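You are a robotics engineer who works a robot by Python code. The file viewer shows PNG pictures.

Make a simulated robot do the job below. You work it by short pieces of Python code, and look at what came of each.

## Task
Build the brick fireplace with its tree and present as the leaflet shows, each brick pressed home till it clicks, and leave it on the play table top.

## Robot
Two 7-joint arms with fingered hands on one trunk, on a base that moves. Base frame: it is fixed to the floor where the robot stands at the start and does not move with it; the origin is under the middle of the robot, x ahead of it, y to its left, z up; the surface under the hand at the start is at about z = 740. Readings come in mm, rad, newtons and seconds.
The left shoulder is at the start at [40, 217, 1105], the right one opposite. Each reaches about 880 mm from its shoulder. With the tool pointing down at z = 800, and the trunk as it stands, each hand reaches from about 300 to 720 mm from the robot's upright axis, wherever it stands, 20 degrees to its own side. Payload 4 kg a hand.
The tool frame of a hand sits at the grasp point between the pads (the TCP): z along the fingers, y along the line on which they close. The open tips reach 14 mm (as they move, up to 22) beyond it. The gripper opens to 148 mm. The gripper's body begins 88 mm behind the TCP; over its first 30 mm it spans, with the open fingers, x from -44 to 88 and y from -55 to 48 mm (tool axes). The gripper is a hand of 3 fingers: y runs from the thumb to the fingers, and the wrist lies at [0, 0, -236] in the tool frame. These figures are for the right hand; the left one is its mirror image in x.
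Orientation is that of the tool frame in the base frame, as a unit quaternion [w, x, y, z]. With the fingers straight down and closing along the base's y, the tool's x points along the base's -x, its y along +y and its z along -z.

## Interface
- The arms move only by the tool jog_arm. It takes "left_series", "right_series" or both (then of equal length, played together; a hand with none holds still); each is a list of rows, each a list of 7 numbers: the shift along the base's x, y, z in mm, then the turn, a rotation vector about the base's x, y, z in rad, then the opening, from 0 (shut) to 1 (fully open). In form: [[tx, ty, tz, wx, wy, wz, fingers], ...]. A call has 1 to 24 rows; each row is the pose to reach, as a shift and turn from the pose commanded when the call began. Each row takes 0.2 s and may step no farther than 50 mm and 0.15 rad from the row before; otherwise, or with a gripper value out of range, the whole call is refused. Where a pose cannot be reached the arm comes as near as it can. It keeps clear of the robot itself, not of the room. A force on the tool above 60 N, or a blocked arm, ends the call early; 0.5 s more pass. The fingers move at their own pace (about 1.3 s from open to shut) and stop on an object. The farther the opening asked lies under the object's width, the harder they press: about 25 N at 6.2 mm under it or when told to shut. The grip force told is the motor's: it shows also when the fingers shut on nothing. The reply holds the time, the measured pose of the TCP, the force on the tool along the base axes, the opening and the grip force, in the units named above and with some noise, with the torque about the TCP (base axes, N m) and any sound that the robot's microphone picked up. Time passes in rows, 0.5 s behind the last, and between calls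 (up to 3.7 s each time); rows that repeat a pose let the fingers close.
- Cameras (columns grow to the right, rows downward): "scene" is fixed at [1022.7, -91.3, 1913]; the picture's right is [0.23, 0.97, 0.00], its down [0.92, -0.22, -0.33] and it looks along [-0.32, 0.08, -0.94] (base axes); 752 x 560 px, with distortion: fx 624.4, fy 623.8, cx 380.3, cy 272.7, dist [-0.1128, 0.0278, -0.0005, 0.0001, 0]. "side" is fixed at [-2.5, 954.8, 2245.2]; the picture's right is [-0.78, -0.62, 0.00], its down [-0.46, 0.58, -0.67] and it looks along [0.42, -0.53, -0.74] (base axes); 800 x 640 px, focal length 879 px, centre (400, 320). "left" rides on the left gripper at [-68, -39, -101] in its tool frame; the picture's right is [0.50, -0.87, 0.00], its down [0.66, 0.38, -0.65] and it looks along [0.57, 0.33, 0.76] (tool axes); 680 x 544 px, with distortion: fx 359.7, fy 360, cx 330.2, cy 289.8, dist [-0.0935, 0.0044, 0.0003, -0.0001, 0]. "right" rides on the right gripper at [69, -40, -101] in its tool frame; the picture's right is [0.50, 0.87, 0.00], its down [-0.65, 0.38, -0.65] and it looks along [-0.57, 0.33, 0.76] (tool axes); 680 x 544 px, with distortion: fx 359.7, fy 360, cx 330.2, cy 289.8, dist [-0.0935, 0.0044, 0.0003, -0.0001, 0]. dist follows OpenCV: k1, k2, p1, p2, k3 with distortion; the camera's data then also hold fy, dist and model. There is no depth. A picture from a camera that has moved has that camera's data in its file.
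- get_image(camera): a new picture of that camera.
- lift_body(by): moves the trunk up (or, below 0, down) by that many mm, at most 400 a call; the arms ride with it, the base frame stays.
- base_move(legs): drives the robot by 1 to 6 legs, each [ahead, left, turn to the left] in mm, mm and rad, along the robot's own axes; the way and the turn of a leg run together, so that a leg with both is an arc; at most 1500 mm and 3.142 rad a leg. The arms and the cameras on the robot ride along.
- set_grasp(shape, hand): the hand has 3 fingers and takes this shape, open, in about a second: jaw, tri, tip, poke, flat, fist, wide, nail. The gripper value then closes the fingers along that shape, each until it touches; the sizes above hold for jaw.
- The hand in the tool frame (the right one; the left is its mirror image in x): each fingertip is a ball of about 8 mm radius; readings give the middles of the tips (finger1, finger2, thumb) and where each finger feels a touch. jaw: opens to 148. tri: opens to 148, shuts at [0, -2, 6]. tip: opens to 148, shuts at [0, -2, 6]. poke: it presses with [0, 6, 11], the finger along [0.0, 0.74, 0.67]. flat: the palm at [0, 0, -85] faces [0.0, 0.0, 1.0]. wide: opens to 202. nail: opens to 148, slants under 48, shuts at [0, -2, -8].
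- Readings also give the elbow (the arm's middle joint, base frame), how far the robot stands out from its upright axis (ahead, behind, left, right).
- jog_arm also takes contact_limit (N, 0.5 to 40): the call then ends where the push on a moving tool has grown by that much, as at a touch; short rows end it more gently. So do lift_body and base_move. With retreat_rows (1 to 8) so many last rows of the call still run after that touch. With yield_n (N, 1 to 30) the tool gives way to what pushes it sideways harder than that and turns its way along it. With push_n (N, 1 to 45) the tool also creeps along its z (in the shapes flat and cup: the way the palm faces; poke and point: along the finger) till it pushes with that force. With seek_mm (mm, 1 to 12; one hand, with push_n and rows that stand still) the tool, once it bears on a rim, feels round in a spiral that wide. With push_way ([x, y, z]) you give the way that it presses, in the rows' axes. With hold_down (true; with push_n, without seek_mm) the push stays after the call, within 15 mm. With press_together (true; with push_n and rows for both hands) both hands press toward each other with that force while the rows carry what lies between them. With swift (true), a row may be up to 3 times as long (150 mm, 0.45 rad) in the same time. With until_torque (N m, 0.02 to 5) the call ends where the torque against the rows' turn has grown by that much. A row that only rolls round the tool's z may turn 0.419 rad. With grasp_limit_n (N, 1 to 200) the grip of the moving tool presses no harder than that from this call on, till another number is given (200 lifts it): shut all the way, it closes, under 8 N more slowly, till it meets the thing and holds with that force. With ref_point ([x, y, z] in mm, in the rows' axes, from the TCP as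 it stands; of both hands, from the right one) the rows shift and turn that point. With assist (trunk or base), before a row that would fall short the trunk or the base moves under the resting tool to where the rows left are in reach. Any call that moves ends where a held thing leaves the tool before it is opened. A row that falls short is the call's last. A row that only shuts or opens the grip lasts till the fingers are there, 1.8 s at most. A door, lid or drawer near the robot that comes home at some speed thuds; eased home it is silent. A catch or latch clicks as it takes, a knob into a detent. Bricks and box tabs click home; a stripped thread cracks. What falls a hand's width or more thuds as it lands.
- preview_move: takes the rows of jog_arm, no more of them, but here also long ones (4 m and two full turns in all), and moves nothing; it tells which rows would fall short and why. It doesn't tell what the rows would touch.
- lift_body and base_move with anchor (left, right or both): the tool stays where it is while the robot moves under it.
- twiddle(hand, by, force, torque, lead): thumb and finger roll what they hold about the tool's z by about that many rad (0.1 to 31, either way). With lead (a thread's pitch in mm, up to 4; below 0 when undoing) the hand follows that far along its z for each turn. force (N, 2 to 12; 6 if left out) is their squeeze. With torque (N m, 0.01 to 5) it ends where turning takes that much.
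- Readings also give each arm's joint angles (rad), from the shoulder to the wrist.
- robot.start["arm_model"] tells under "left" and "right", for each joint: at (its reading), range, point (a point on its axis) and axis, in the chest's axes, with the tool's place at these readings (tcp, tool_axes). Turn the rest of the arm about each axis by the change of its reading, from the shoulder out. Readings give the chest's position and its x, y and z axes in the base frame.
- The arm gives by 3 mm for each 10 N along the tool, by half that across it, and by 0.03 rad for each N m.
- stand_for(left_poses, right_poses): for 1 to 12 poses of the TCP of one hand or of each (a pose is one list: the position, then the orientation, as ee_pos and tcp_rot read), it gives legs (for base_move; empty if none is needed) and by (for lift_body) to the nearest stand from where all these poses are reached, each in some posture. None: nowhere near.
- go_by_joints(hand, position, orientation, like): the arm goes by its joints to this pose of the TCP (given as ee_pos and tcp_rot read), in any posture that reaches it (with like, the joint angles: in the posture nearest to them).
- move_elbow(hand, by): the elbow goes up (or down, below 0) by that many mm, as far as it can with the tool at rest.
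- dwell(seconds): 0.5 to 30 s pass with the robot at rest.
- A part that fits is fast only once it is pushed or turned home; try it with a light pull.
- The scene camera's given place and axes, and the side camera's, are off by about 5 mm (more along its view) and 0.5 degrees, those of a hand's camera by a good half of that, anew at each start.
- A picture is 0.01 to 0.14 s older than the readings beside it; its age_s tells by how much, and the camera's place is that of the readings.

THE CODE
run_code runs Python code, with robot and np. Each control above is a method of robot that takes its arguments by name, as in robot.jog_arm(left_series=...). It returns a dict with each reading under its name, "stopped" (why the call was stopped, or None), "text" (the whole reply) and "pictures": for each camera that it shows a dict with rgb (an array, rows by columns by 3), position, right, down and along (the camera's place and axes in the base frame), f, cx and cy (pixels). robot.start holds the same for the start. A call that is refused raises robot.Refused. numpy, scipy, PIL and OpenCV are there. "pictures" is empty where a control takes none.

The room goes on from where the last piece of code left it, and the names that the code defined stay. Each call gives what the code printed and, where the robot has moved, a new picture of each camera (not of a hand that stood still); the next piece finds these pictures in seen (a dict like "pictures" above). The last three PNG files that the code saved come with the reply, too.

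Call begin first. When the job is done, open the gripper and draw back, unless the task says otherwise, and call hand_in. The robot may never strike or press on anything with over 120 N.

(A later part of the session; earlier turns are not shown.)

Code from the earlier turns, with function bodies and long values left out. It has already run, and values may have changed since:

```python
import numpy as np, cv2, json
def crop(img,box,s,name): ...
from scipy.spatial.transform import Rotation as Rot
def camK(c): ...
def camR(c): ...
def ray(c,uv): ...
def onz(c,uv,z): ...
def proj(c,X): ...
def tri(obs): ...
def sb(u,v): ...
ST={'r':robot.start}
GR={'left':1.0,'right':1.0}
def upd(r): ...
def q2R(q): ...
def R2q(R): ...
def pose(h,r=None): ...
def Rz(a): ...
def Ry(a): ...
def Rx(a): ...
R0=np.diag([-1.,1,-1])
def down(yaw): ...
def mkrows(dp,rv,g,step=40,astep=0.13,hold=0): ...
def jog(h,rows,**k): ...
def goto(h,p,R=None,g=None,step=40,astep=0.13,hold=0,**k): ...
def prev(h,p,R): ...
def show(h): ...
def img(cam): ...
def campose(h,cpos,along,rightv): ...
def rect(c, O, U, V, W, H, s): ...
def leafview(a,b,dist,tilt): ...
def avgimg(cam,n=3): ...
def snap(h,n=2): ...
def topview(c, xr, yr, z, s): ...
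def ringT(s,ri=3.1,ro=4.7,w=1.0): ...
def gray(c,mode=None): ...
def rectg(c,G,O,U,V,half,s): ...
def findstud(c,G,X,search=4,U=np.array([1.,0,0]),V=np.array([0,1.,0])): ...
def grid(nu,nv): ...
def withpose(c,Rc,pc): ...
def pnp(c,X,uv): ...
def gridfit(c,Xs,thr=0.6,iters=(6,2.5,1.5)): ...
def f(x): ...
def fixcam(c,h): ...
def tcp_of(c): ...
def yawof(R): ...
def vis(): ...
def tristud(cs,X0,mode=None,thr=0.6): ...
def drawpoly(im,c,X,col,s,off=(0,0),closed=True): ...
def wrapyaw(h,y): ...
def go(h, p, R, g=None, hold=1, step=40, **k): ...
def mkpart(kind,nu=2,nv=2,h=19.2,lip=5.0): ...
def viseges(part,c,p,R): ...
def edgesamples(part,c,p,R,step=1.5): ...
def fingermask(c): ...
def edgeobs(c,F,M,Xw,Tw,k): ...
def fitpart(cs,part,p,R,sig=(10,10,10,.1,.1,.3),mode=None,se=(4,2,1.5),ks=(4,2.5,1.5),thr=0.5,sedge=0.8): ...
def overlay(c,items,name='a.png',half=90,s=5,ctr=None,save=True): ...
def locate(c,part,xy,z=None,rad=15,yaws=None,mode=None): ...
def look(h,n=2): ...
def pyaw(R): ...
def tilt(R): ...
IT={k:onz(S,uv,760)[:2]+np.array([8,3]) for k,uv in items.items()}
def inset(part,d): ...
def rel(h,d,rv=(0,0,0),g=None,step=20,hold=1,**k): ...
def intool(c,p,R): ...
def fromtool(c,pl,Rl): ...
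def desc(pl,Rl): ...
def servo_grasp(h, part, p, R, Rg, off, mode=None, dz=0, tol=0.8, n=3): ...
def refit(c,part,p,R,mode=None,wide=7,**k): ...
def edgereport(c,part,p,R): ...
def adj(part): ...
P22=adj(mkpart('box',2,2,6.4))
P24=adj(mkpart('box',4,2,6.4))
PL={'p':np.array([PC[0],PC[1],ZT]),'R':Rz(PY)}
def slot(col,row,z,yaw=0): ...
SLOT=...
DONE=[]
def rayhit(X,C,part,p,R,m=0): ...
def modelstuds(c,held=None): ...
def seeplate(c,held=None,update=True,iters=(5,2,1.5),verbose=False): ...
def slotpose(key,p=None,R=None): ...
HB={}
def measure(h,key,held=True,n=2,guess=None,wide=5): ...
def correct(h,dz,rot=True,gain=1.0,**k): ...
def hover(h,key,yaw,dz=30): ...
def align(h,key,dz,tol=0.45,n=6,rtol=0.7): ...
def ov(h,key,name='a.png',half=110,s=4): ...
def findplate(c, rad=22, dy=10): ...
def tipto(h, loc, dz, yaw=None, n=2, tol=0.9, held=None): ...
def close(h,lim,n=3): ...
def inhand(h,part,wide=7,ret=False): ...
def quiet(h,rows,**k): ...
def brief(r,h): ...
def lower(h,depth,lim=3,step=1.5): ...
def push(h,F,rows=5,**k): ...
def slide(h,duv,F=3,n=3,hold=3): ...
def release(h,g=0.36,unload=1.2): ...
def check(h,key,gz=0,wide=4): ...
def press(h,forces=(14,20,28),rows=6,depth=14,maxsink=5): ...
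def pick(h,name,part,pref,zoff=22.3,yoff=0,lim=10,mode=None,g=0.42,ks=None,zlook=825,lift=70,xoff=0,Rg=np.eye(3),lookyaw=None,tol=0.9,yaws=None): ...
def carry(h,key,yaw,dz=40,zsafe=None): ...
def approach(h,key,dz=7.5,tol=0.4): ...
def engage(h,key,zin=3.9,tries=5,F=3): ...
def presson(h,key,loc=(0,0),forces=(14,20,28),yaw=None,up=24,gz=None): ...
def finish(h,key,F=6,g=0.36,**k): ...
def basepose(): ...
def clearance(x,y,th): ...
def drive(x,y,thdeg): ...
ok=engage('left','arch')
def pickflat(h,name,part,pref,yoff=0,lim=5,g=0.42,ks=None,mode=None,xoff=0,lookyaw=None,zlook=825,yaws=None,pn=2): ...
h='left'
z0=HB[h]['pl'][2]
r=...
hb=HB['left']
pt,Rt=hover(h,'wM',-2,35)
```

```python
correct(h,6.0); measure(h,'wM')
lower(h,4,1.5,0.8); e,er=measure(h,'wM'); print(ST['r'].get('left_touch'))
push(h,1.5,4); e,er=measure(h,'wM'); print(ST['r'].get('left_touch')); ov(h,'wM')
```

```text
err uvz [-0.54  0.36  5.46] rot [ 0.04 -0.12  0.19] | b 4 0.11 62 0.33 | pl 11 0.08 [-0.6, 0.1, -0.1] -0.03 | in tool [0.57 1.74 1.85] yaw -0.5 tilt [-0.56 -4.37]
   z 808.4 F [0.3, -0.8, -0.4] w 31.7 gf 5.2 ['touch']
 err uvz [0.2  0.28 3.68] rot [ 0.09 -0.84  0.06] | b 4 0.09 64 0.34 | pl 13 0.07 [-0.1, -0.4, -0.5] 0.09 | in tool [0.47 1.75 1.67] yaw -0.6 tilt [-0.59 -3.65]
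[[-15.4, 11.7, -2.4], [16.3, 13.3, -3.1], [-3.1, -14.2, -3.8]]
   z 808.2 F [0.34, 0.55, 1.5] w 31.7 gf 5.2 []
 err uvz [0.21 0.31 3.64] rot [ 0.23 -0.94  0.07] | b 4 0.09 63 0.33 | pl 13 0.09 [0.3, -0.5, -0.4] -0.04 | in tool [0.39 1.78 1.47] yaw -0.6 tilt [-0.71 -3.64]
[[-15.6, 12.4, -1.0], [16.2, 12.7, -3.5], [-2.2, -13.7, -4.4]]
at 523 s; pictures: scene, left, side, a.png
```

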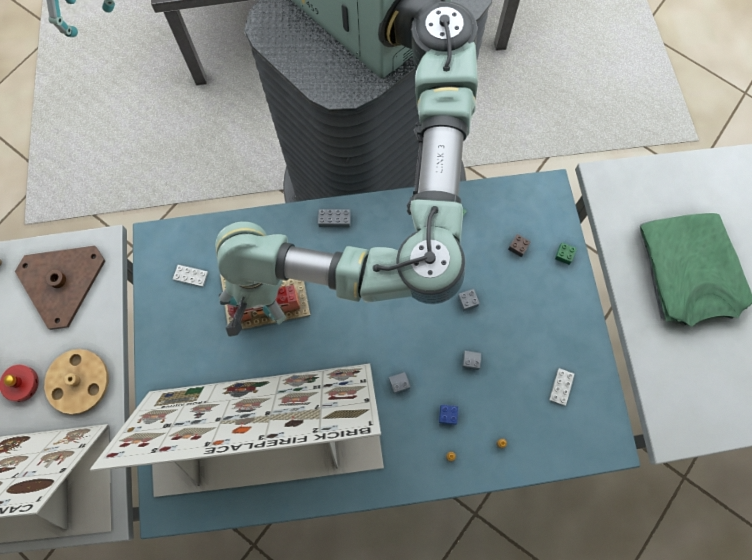

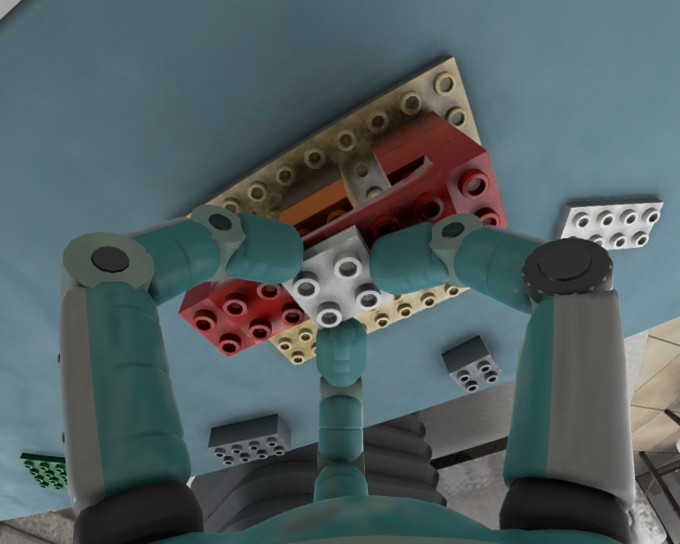

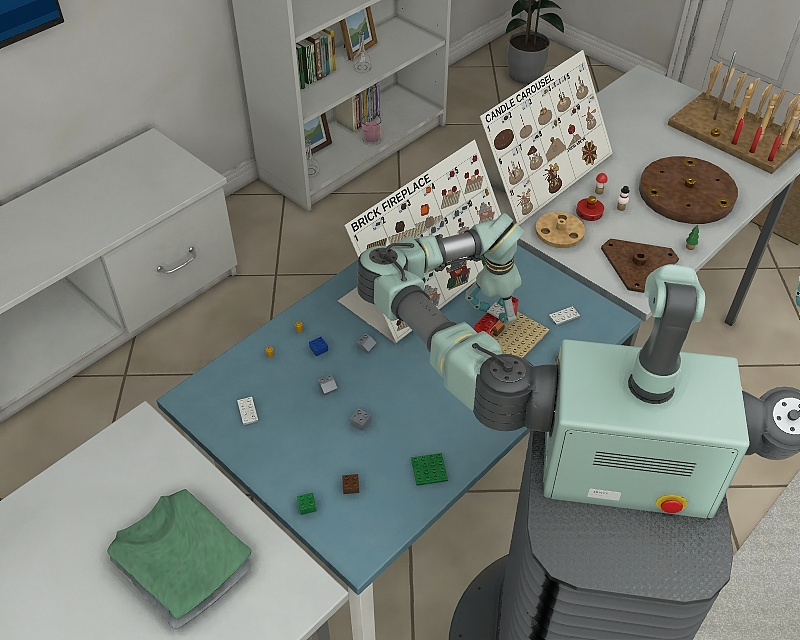

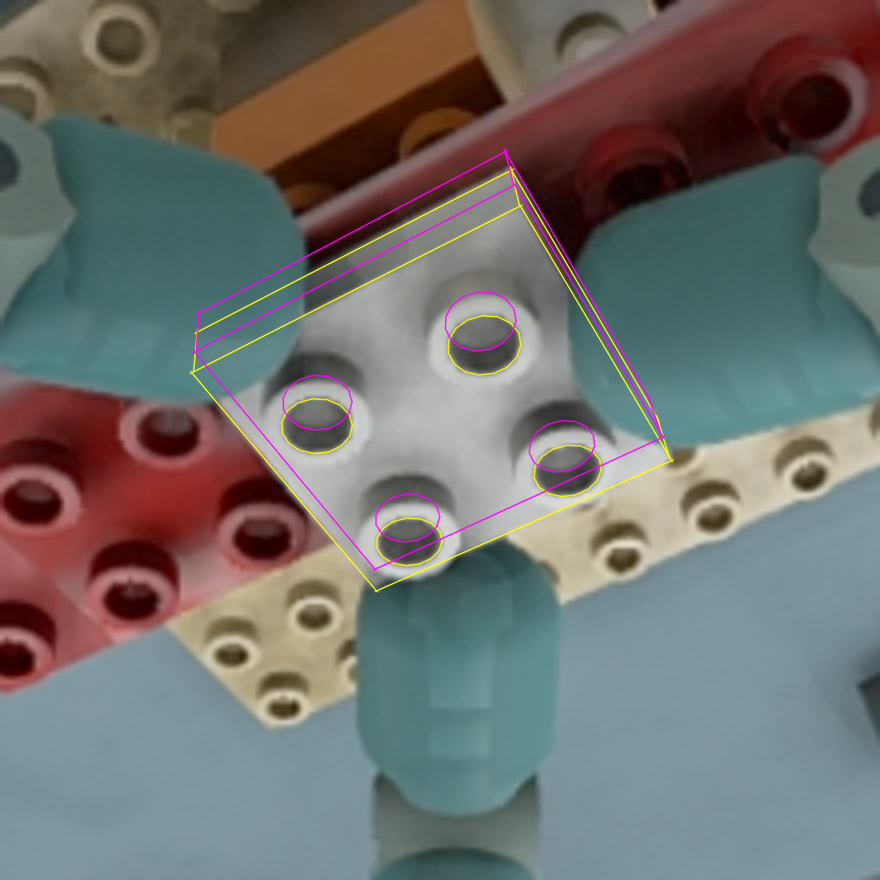

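```python
def shape(h,s,g=None):
    upd(robot.set_grasp(shape=s,hand=h)); GR[h]=1.0
    if g is not None: jog(h,[[0,0,0,0,0,0,g]]*3,grasp_limit_n=200)
release(h,0.29,unload=0.4); rel(h,(0,0,50),step=10); e,er=check(h,'wM',3.3)
assert np.hypot(*e[:2])<1.2 and e[2]<4.3
shape(h,'jaw',0.0)
ok=presson(h,'wM'); jog(h,[[0,0,0,0,0,0,0.5]]*2); check(h,'wM'); print(ok); ov(h,'wM')
if ok: DONE.append('wM')
```

```text
z 808.1 F [0.14, 0.41, 0.49] w 42.3 gf 0.1 []
 err uvz [0.24 0.68 4.37] rot [ 0.37 -0.81 -0.06] | b 4 0.08 114 0.19 | pl 23 0.07 [0.2, 0.6, 0.2] -0.07 
Traceback (most recent call last):
  File "code60", line 6, in <module>
    assert np.hypot(*e[:2])<1.2 and e[2]<4.3
           ^^^^^^^^^^^^^^^^^^^^^^^^^^^^^^^^^
AssertionError
at 526 s; pictures: scene, left, side
```

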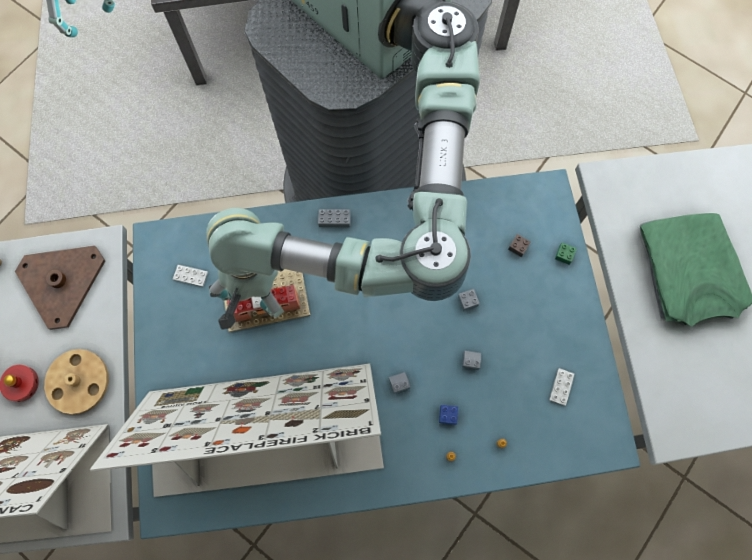

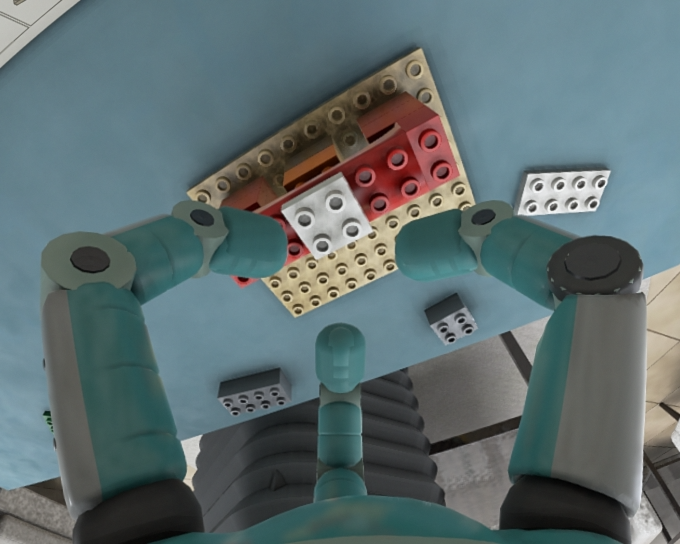

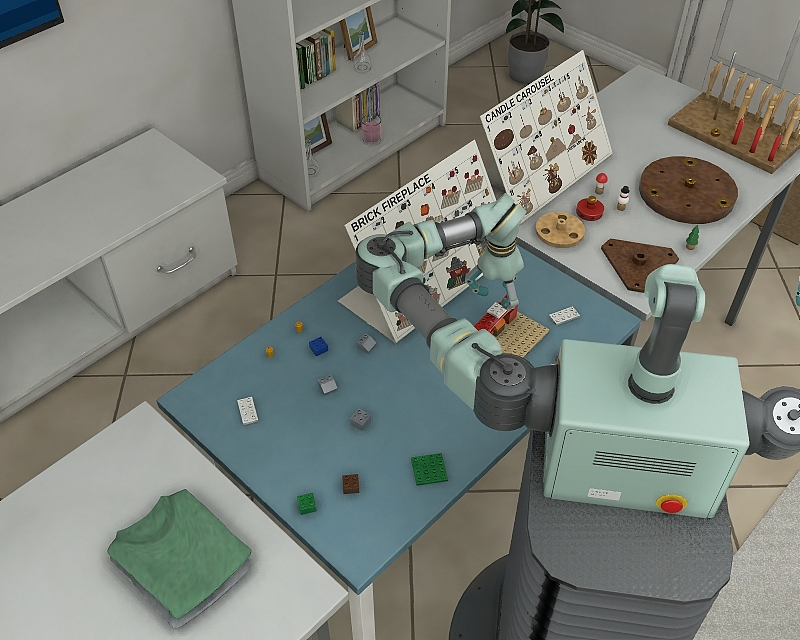

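```python
def raycorr(h):
    hb=HB[h]; d=hb['Rp'].T@(hb['c']['position']-hb['p']); d/=np.linalg.norm(d); e=hb['e']; t=(e[:2]@d[:2])/(d[:2]@d[:2]); return e-t*d
print(raycorr(h))
def platecam(c,held=None):
    # camera re-posed into the frame of the stored plate pose
    pp,Rp_,pi=seeplate(c,held,update=False); Q=PL['R']@Rp_.T
    return withpose(c,Q@camR(c),PL['p']+Q@(c['position']-pp))
def twoview(h,key,cs,gz=0,mode=None):
    part=SLOT[key][0]; ps,Rs=slotpose(key); cs=[platecam(c,(part,ps,Rs)) for c in cs]
    p,R,info=refit(cs,part,ps+[0,0,gz],Rs,mode=mode,wide=3)
    print(key,'multi-view err',PL['R'].T@(p-ps),np.degrees(PL['R'].T@Rot.from_matrix(R@Rs.T).as_rotvec()),info); return cs,p,R
c1_=HB[h]['c']; shape(h,'jaw',0.6)
p0,_=pose(h); go(h,p0,down(-120)); c2_=look(h)
cs,p,R=twoview(h,'wM',[c1_,c2_],3.3); overlay(cs[1],[(P22,p,R)],half=70,s=5);
```

```text
[-0.03  0.01  2.96]
wM multi-view err [-0.02  0.08  3.38] [-0.18 -0.57 -0.04] {'ns': 8, 'srms': 0.06, 'ne': 231, 'emed': 0.29, 'q': 0.76}
at 533 s; pictures: scene, left, side, a.png
```

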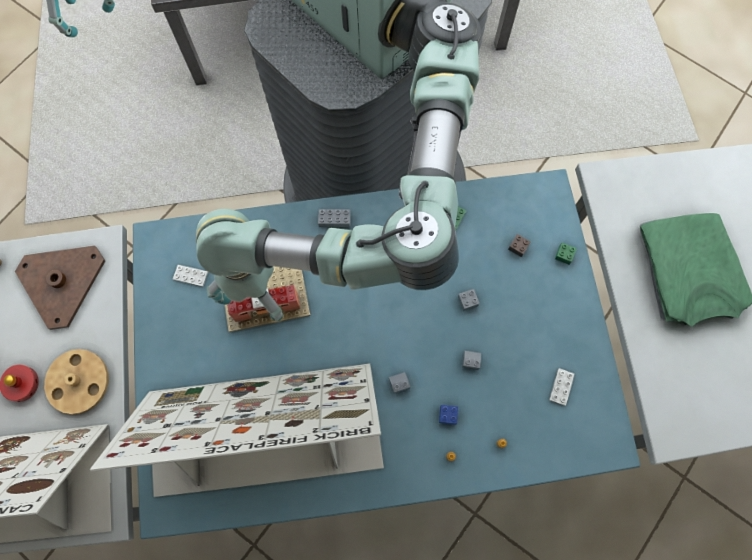

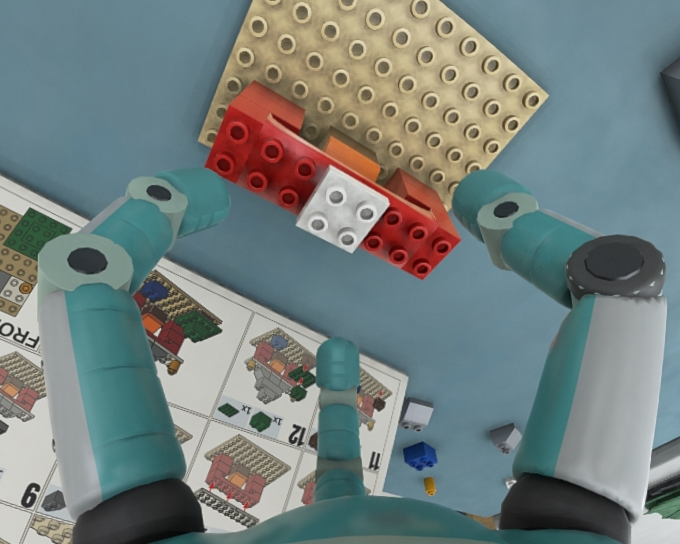

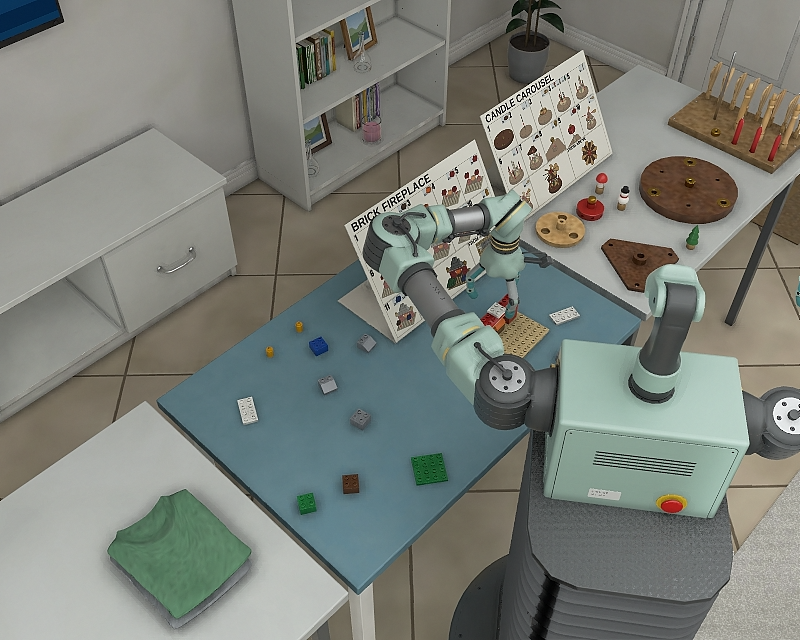

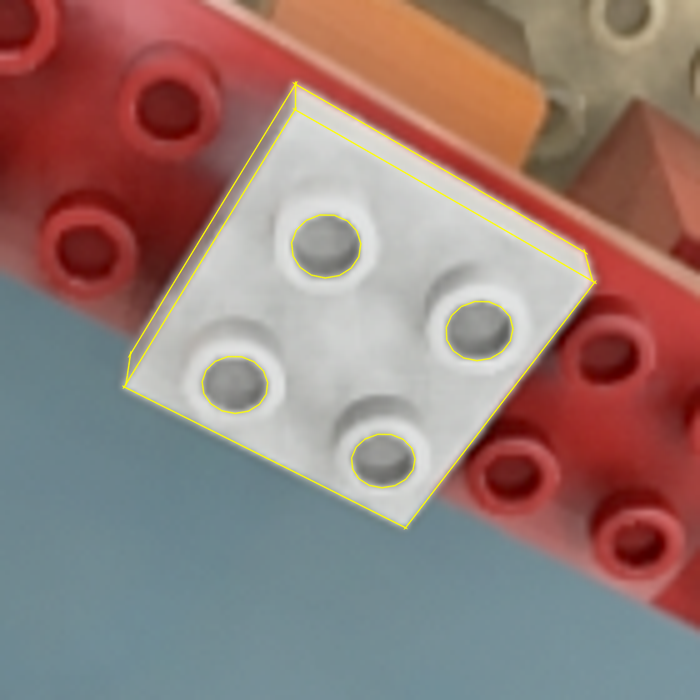

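```python
ok=presson(h,'wM',yaw=-92); jog(h,[[0,0,0,0,0,0,0.5]]*2); check(h,'wM'); print(ok,raycorr(h))
if ok: DONE.append('wM')
rel(h,(0,0,30)); p0,_=pose(h); go(h,p0,down(30))
pp,_=slotpose('wL'); print(prev(h,pp+[0,16,10],down(179))[:400])
```

```text
z 830.9 F [-0.3, 0.2, 0.4] w 0.0 gf 25.2 ['touch']
   z 828.3 F [-0.08, 1.38, 10.75] w 0.0 gf 25.3 []
   z 827.9 F [-1.14, 2.28, 18.24] w 0.0 gf 26.0 ['heard: click']
 err uvz [ 0.51 -0.08  0.73] rot [ 0.26 -0.49 -0.1 ] | b 4 0.04 113 0.14 | pl 43 0.1 [-0.3, 0.4, 0.2] -0.01 
True [ 0.09  0.16 -0.12]
every row is in reach
left fingertips at the last pose, as now bent (base frame): [[617.0, -182.0, 807.0], [695.0, -184.0, 806.0], [658.0, -115.0, 807.0]]
at 550 s; pictures: scene, left, side
```

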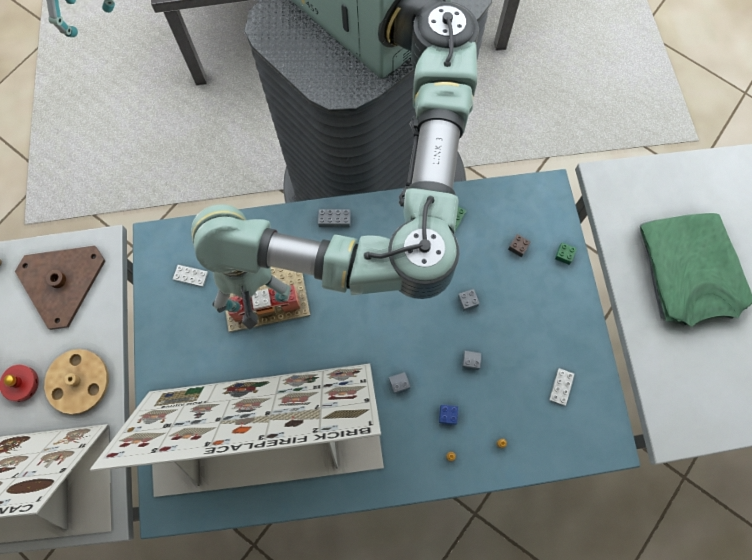

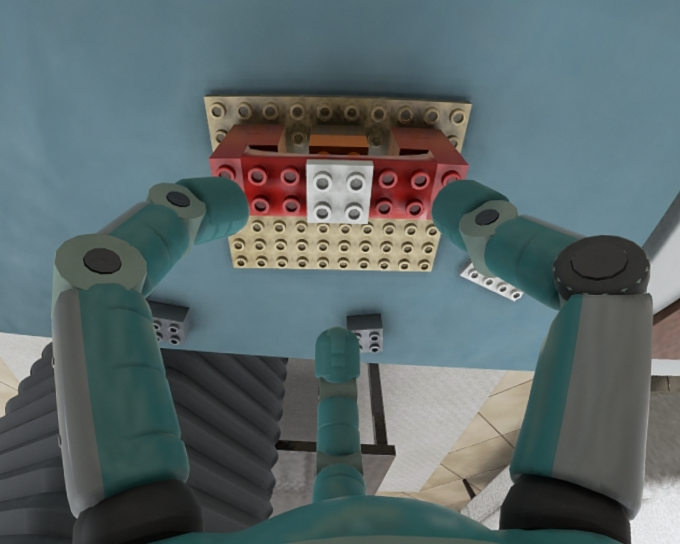

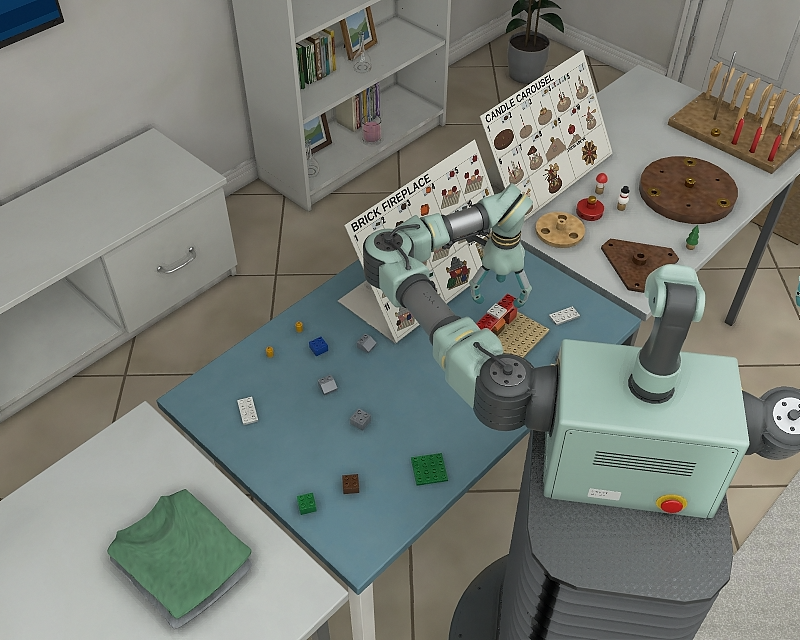

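```python
def picknail(h,name,part,pref,yoff=-1.5,lim=5,ks=(0,90,180,270),mode=None,lookyaw=None,yaws=None,g=0.32):
    go(h,[*IT[name],830],down(pref if lookyaw is None else lookyaw),g=0.5)
    c=look(h); p,R,info=locate(c,part,IT[name],mode=mode,yaws=yaws); print('found',p,'%.1f'%pyaw(R),info)
    assert info['sc']>0.25 and info['ns']>=min(3,len(part['st']))
    k=min(ks,key=lambda k:abs(wrapyaw(h,pyaw(R)+k)-pref)); Rt=Rz(k)@R0; off=Rz(k)@np.array([0,yoff,0.])
    r=go(h,p+Rz(pyaw(R))@off+[0,0,70],Rz(pyaw(R))@Rt); assert not r['stopped']
    shape(h,'nail',g); jog(h,[[0,0,0,0,0,0,g]]*2)
    p,R=servo_grasp(h,part,p,R,Rt,off,mode=mode,dz=part['h']+14,n=1); p,R=servo_grasp(h,part,p,R,Rt,off,mode=mode,dz=part['h']+6,tol=0.8,n=3)
    lower(h,part['h']+9,2,1); r=push(h,3,4)
    c=look(h); p,R,info=fitpart(c,part,p,R,sig=(6,6,2,.003,.003,.1),mode=mode); pl,Rl=intool(c,p,R); print('  before',desc(pl,Rl)); assert pl[2]<2.2
    HB[h]=dict(pl=pl,Rl=Rl,mode=mode)
    r=quiet(h,[[0,0,0,0,0,0,0]]*6,grasp_limit_n=lim,push_n=3,push_way=[0,0,-1]); brief(r,h); inhand(h,part)
    rel(h,(0,0,10),step=4); inhand(h,part)
    for i in range(5):
        z0=HB[h]['pl'].copy(); t0=tilt(HB[h]['Rl']); upd(robot.dwell(seconds=5)); inhand(h,part)
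        if np.abs(HB[h]['pl']-z0).max()<0.2 and np.abs(tilt(HB[h]['Rl'])-t0).max()<.4: break
    r=ST['r']; print(r[h+'_grip_width'],r[h+'_fingertips'],r.get(h+'_touch'))
def hv(h,part,half=(130,120),s=3):
    hb=HB[h]; overlay(hb['c'],[(part,hb['p'],hb['R'])],half=half,s=s)
go(h,[700,90,890],down(50),hold=0); IT['w24B']=IT['w24B']+[4,1]
picknail(h,'w24B',P24,70,yoff=-17.5,ks=(90,270)); hv(h,P24)
```

```text
found [935.79 288.04 738.8 ] 146.6 {'ns': 8, 'srms': 0.09, 'ne': 165, 'emed': 0.14, 'q': 0.71, 'sc': 0.45}
  servo [  2.42  -0.8  -51.56] [-0.31  0.02  0.1 ] {'ns': 6, 'srms': 0.06, 'ne': 166, 'emed': 0.15, 'q': 0.72}
  servo [-0.36 -1.2  -7.95] [ 0.14 -0.24  0.15] {'ns': 7, 'srms': 0.07, 'ne': 117, 'emed': 0.2, 'q': 0.77}
  servo [ 0.85 -0.03 -0.65] [-0.28  0.26 -0.28] {'ns': 8, 'srms': 0.09, 'ne': 120, 'emed': 0.17, 'q': 0.75}
  servo [ 0.38  0.48 -0.54] [0.18 0.22 0.17] {'ns': 8, 'srms': 0.09, 'ne': 121, 'emed': 0.18, 'q': 0.76}
   z 742.0 F [1.2, -0.6, 0.3] w 48.3 gf 0.0 ['touch']
   z 740.5 F [0.52, 0.16, 1.93] w 48.3 gf 0.1 []
  before in tool [ 0.74 17.03  1.05] yaw 0.2 tilt [-0.19  0.14]
   z 738.1 F [0.45, 0.04, 3.09] w 32.9 gf 5.4 []
   in tool [ 0.09 17.48  0.48] yaw 0.3 tilt [-0.36  0.18] {'ns': 8, 'srms': 0.08, 'ne': 100, 'emed': 0.24, 'q': 0.77}
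   in tool [ 0.12 17.63  0.67] yaw 0.3 tilt [-0.41  1.05] {'ns': 8, 'srms': 0.08, 'ne': 102, 'emed': 0.27, 'q': 0.77}
   in tool [-0.14 18.11  0.72] yaw -0.2 tilt [0.07 0.13] {'ns': 8, 'srms': 0.07, 'ne': 104, 'emed': 0.23, 'q': 0.77}
   in tool [-0.01 17.91  0.96] yaw -0.1 tilt [-0.52 -1.03] {'ns': 8, 'srms': 0.09, 'ne': 101, 'emed': 0.28, 'q': 0.77}
   in tool [ 0.21 17.51  0.45] yaw 0.4 tilt [-0.64 -5.23] {'ns': 8, 'srms': 0.08, 'ne': 101, 'emed': 0.21, 'q': 0.76}
   in tool [ 0.24 17.54  0.48] yaw 0.5 tilt [-0.63 -5.18] {'ns': 8, 'srms': 0.08, 'ne': 101, 'emed': 0.19, 'q': 0.76}
32.0 [[-21.9, 10.4, -8.9], [21.8, 10.9, -7.8], [-0.4, -19.7, -9.1]] [[-15.8, 12.3, -3.2], [16.0, 12.2, -2.9], [2.0, -14.8, -2.7]]
at 591 s; pictures: scene, left, side, a.png
```

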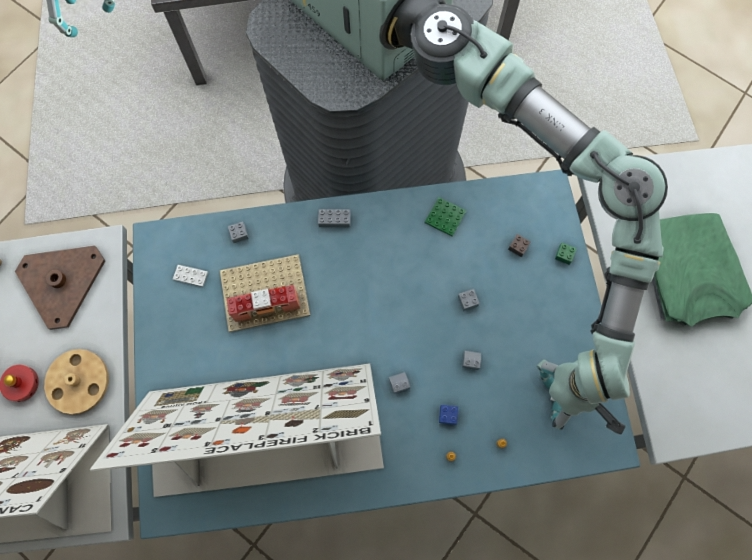

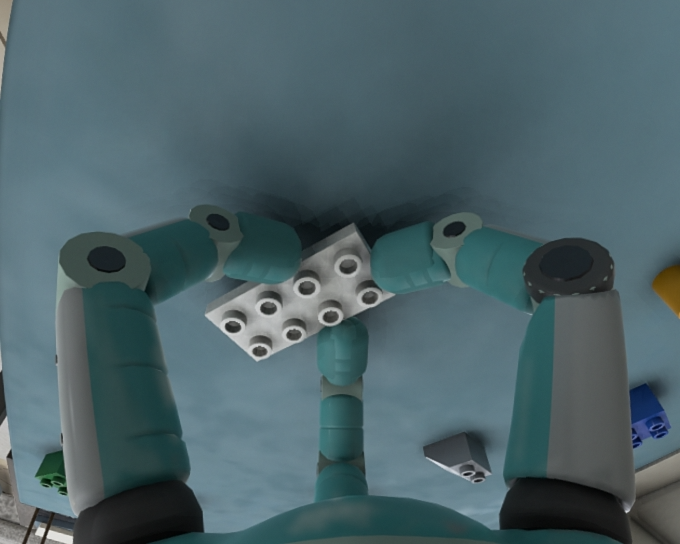

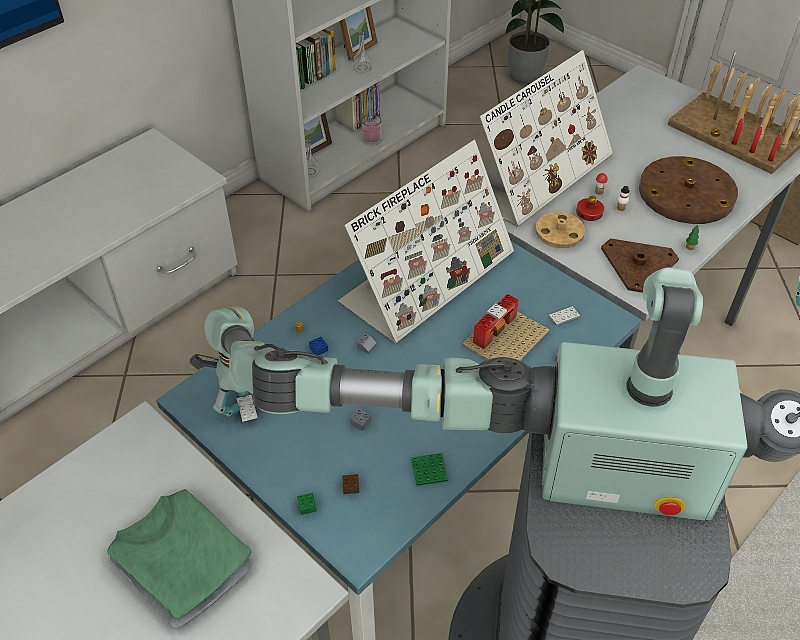

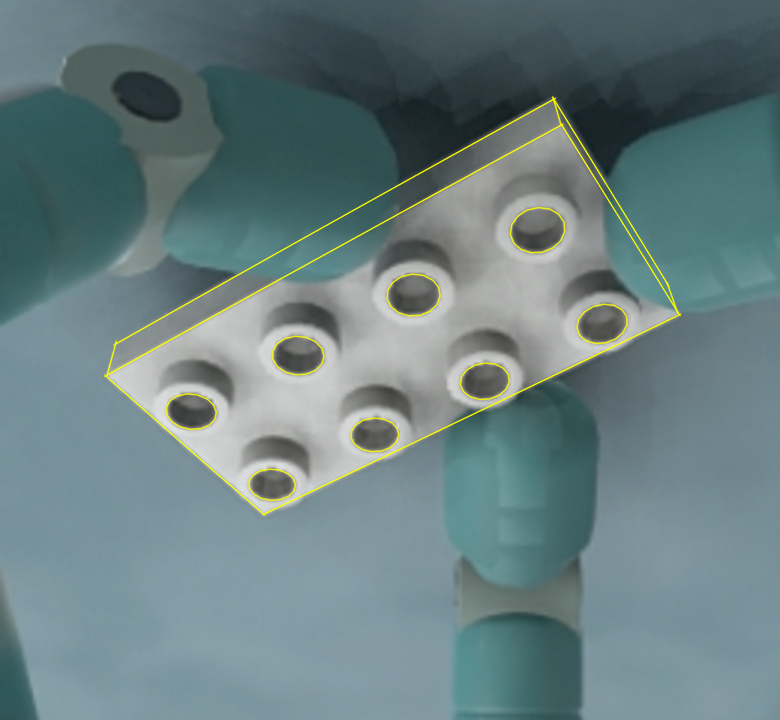

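```python
def correct(h,dz,rot=True,gain=1.0,off=(0,0),**k):
    hb=HB[h]; pt,Rt=tcp_of(hb['c']); Q=hb['Rs']@hb['R'].T if rot else np.eye(3)
    d=hb['ps']+hb['Rp']@np.array([off[0],off[1],dz])+Q@(pt-hb['p'])-pt; d[:2]*=gain
    return rel(h,d,Rot.from_matrix(Q).as_rotvec(),**k)
def align(h,key,dz,tol=0.5,n=6,rtol=0.7,off=(0,0)):
    for i in range(n+1):
        e,er=measure(h,key)
        if np.hypot(*(e[:2]-off))<tol and abs(e[2]-dz)<1.3 and np.abs(er).max()<rtol or i==n: break
        correct(h,dz,rot=np.abs(er).max()>rtol*.6,off=off)
    return e,er
def approach(h,key,dz=7.5,tol=0.5,off=(0,0),mid=20,rtol=0.7):
    measure(h,key); correct(h,mid,off=off); return align(h,key,dz,tol=tol,off=off,rtol=rtol)
rel(h,(0,0,100),step=15,hold=0); go(h,[700,90,855],down(130),step=25,hold=0); inhand(h,P24)
pt,Rt=hover(h,'wL',178,35); r=go(h,pt,Rt,step=20); show(h)
approach(h,'wL',dz=8.5,off=(-0.6,0),rtol=0.6); ov(h,'wL',half=(140,120),s=3)
```

```text
in tool [ 0.25 17.51  0.6 ] yaw 0.5 tilt [-0.64 -5.18] {'ns': 8, 'srms': 0.13, 'ne': 103, 'emed': 0.18, 'q': 0.79}
left pos [ 655.7 -157.4  838.3] yaw 178.75 z [0.007, 0.09, -0.996] F [-0.8, -0.4, 0.9] T [0.02, -0.01, 0.0] w 32.1 gf 5.0 J [1.485, 0.89, -1.555, 1.913, -2.269, 1.984, 2.967]
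 err uvz [-0.08 -1.32 33.85] rot [-0.34 -0.17  0.04] | b 8 0.13 99 0.23 | pl 45 0.09 [0.3, 0.8, -0.9] -0.02 | in tool [ 0.22 17.42  0.52] yaw 0.5 tilt [-0.61 -5.24]
 err uvz [-1.4  -0.1  20.04] rot [0.13 0.11 0.01] | b 8 0.14 100 0.27 | pl 43 0.07 [-0.2, -0.9, -0.6] -0.03 | in tool [ 0.21 17.41  0.51] yaw 0.5 tilt [-0.61 -5.24]
 err uvz [-1.    0.5   8.27] rot [0.18 0.16 1.18] | b 8 0.14 105 0.22 | pl 40 0.07 [1.1, -1.1, -0.3] 0.1 | in tool [ 0.48 17.44  0.45] yaw 1.7 tilt [-0.59 -5.29]
 err uvz [-0.58  0.59  8.75] rot [ 0.03 -0.34 -0.12] | b 8 0.14 103 0.24 | pl 39 0.07 [-0.0, -0.1, -0.2] 0.03 | in tool [ 0.46 17.42  0.47] yaw 1.6 tilt [-0.49 -5.37]
 err uvz [-0.67 -0.7   8.21] rot [ 0.07 -0.31 -0.14] | b 8 0.13 103 0.24 | pl 40 0.07 [0.4, 0.7, -0.5] 0.09 | in tool [ 0.44 17.41  0.44] yaw 1.6 tilt [-0.48 -5.33]
 err uvz [-0.34 -0.03  8.69] rot [ 0.01 -0.29 -0.12] | b 8 0.13 103 0.24 | pl 41 0.08 [-0.9, 0.2, -0.2] 0.01 | in tool [ 0.42 17.39  0.42] yaw 1.6 tilt [-0.49 -5.31]
at 603 s; pictures: scene, left, side, a.png
```

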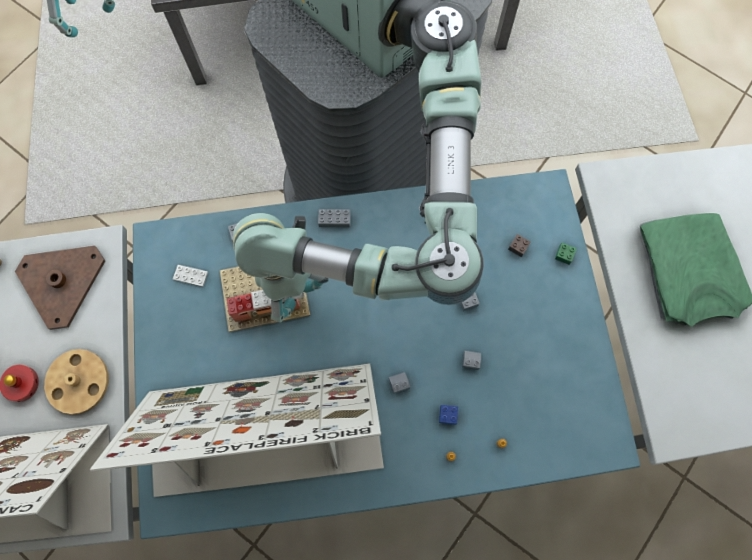

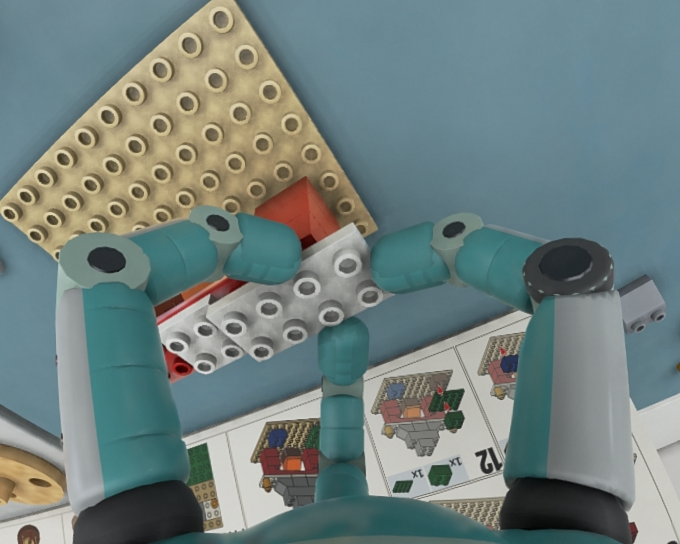

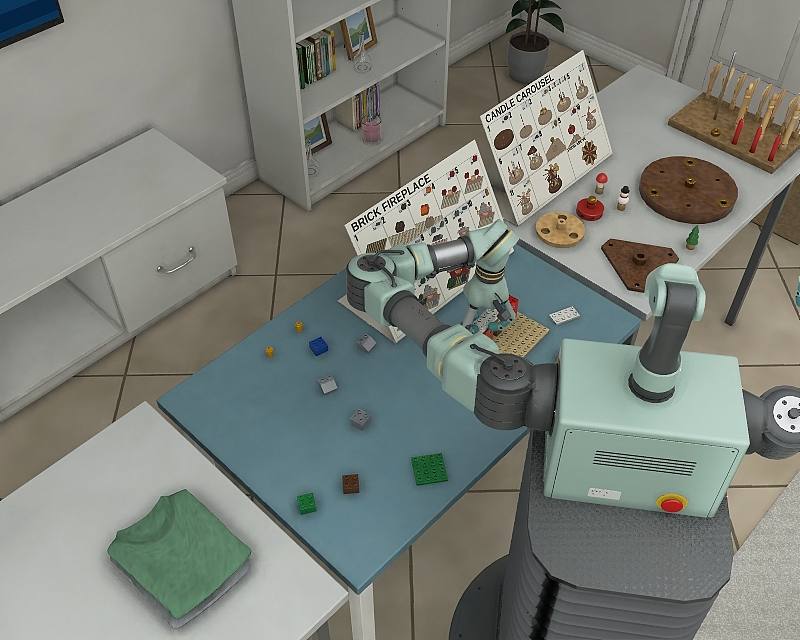

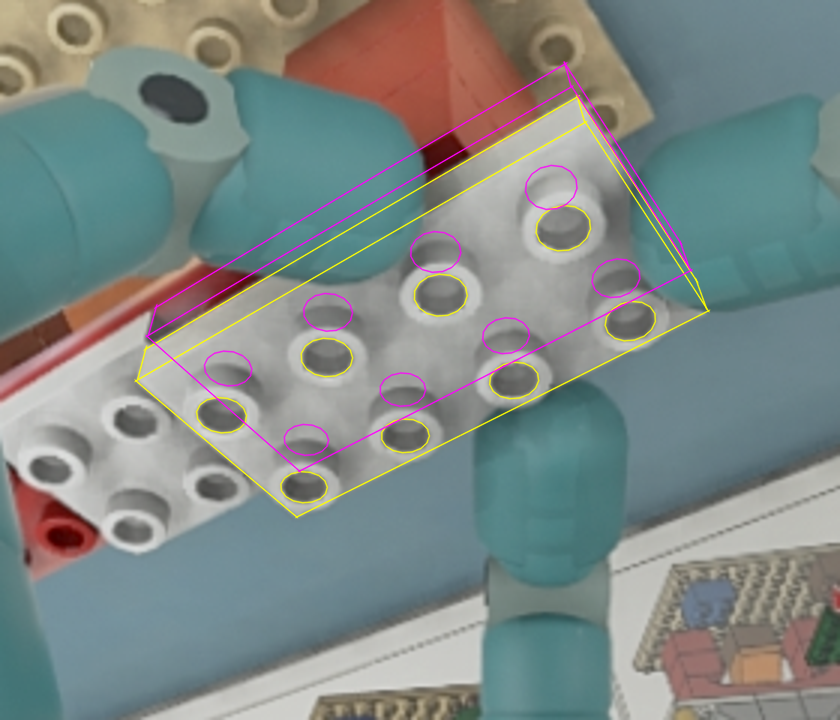

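```python
def engage2(h,key,zin=3.7,tries=6,F=1.5,lim=1.5,rmax=1.5):
    lower(h,HB[h]['e'][2]-0.5,lim,0.9); e,er=measure(h,key)
    for i in range(tries):
        if e[2]<zin and np.abs(er[:2]).max()<rmax: return True
        d=-e[:2]; nd=np.linalg.norm(d)
        if i>=2 or nd<0.15: a=i*2.4; d=d+0.5*np.array([np.cos(a),np.sin(a)]); nd=np.linalg.norm(d)
        slide(h,d/nd*(nd+0.4),F); e,er=measure(h,key)
    return e[2]<zin
ok=engage2(h,'wL',tries=2); print(ok,raycorr(h)); ov(h,'wL',half=(140,120),s=3)
```

```text
z 809.4 F [-0.9, 0.4, -0.2] w 32.6 gf 5.2 ['touch']
 err uvz [0.15 0.12 4.21] rot [ 0.12 -1.57 -0.11] | b 8 0.14 103 0.3 | pl 40 0.09 [0.8, 0.7, -0.2] -0.16 | in tool [ 0.44 17.63  0.24] yaw 1.5 tilt [-0.33 -6.54]
   z 808.0 F [0.56, -0.63, 1.64] w 32.6 gf 5.1 []
 err uvz [0.11 0.15 3.48] rot [ 0.1  -1.78 -0.15] | b 8 0.12 100 0.25 | pl 39 0.08 [-0.5, 0.2, 0.3] 0.09 | in tool [ 0.51 17.62  0.11] yaw 1.6 tilt [-0.36 -6.73]
   z 809.1 F [0.64, -0.24, 1.3] w 32.0 gf 5.5 []
 err uvz [0.07 0.07 3.48] rot [ 0.54 -1.62 -0.22] | b 8 0.14 103 0.26 | pl 40 0.07 [-1.7, 1.4, 0.4] 0.05 | in tool [ 0.39 17.49  0.2 ] yaw 1.6 tilt [ 0.09 -6.59]
True [ 0.02 -0.01  3.59]
at 608 s; pictures: scene, left, side, a.png
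```

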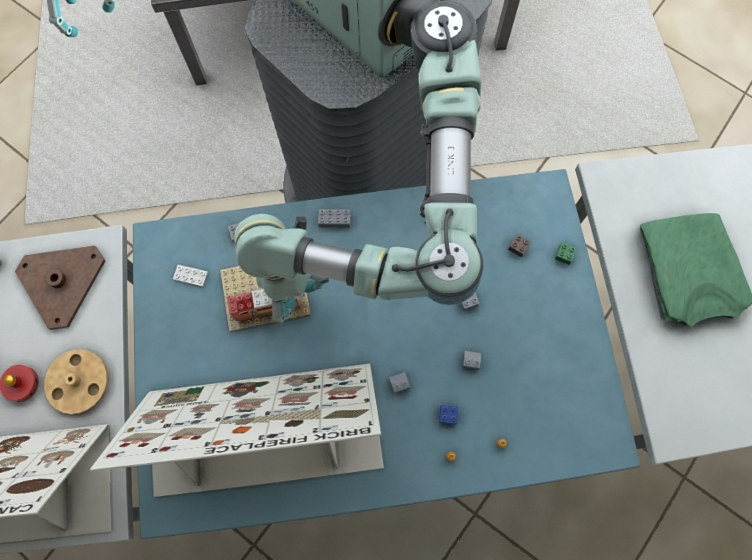

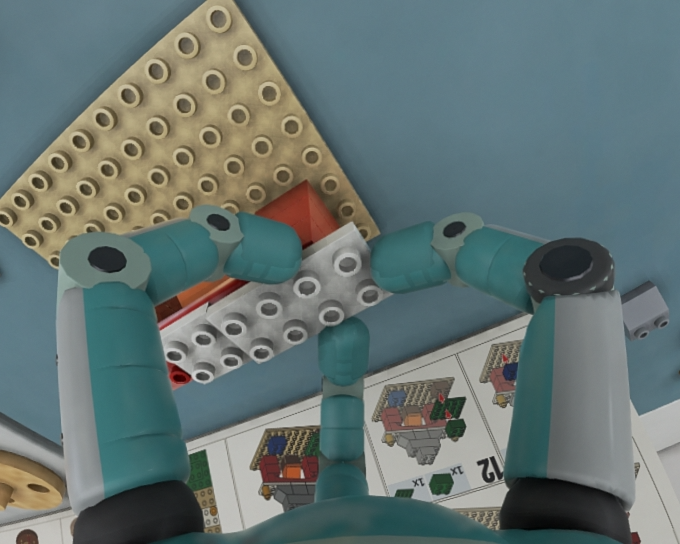

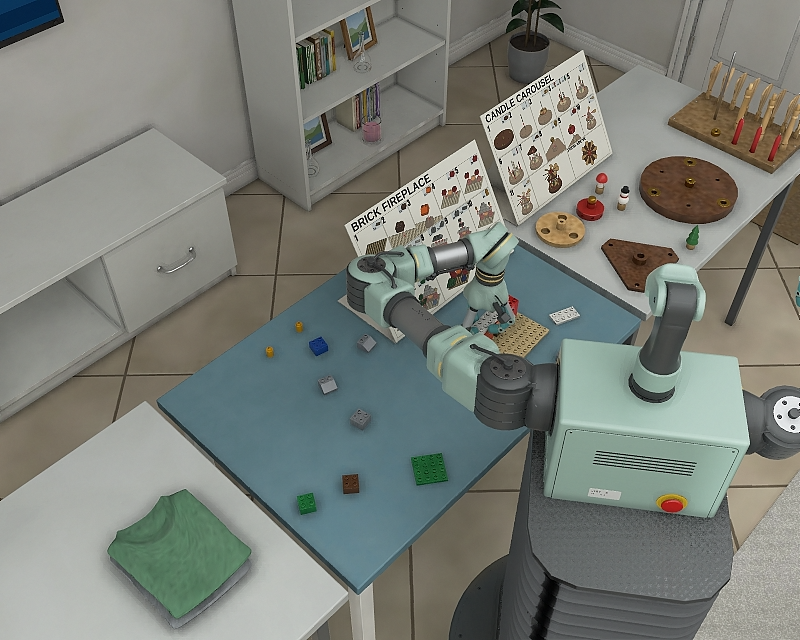

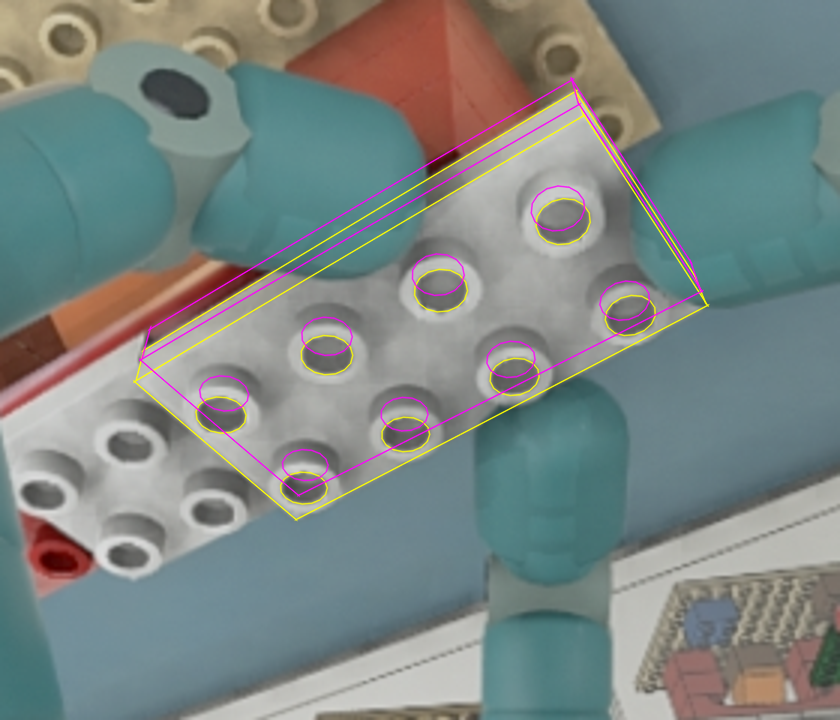

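```python
release(h,0.29,unload=0.4); rel(h,(0,0,50),step=10); e,er=check(h,'wL',3.3); rc=raycorr(h); print(rc)
assert np.hypot(*rc[:2])<0.6 and rc[2]<4.0
shape(h,'jaw',0.0); p0,_=pose(h); go(h,p0,down(120))
ok=presson(h,'wL',loc=(8,0),yaw=88,forces=(14,20,27,34)); jog(h,[[0,0,0,0,0,0,0.6]]*2); check(h,'wL'); print(ok,raycorr(h)); ov(h,'wL',half=(140,120),s=3)
if ok: DONE.append('wL')
```

```text
z 809.1 F [-0.08, 0.34, 0.64] w 41.8 gf 0.1 []
 err uvz [-0.25 -0.25  4.31] rot [ 0.47 -1.31  0.02] | b 5 0.11 132 0.14 | pl 46 0.07 [0.0, 0.3, 0.2] 0.06 
[-0.05  0.04  3.69]
   z 834.3 F [0.9, -0.8, 0.0] w 0.1 gf 24.9 ['touch']
   z 832.0 F [-0.34, 1.78, 11.75] w 0.1 gf 24.4 []
   z 829.4 F [-0.29, 3.66, 18.14] w 0.1 gf 25.1 []
   z 829.4 F [-0.27, 3.88, 24.91] w 0.1 gf 25.1 ['heard: click']
 err uvz [-0.03  0.15  0.05] rot [ 0.38  0.18 -0.01] | b 8 0.07 175 0.24 | pl 34 0.1 [-0.5, 0.8, 0.9] -0.22 
True [ 0.06  0.1  -0.14]
at 630 s; pictures: scene, left, side, a.png
```

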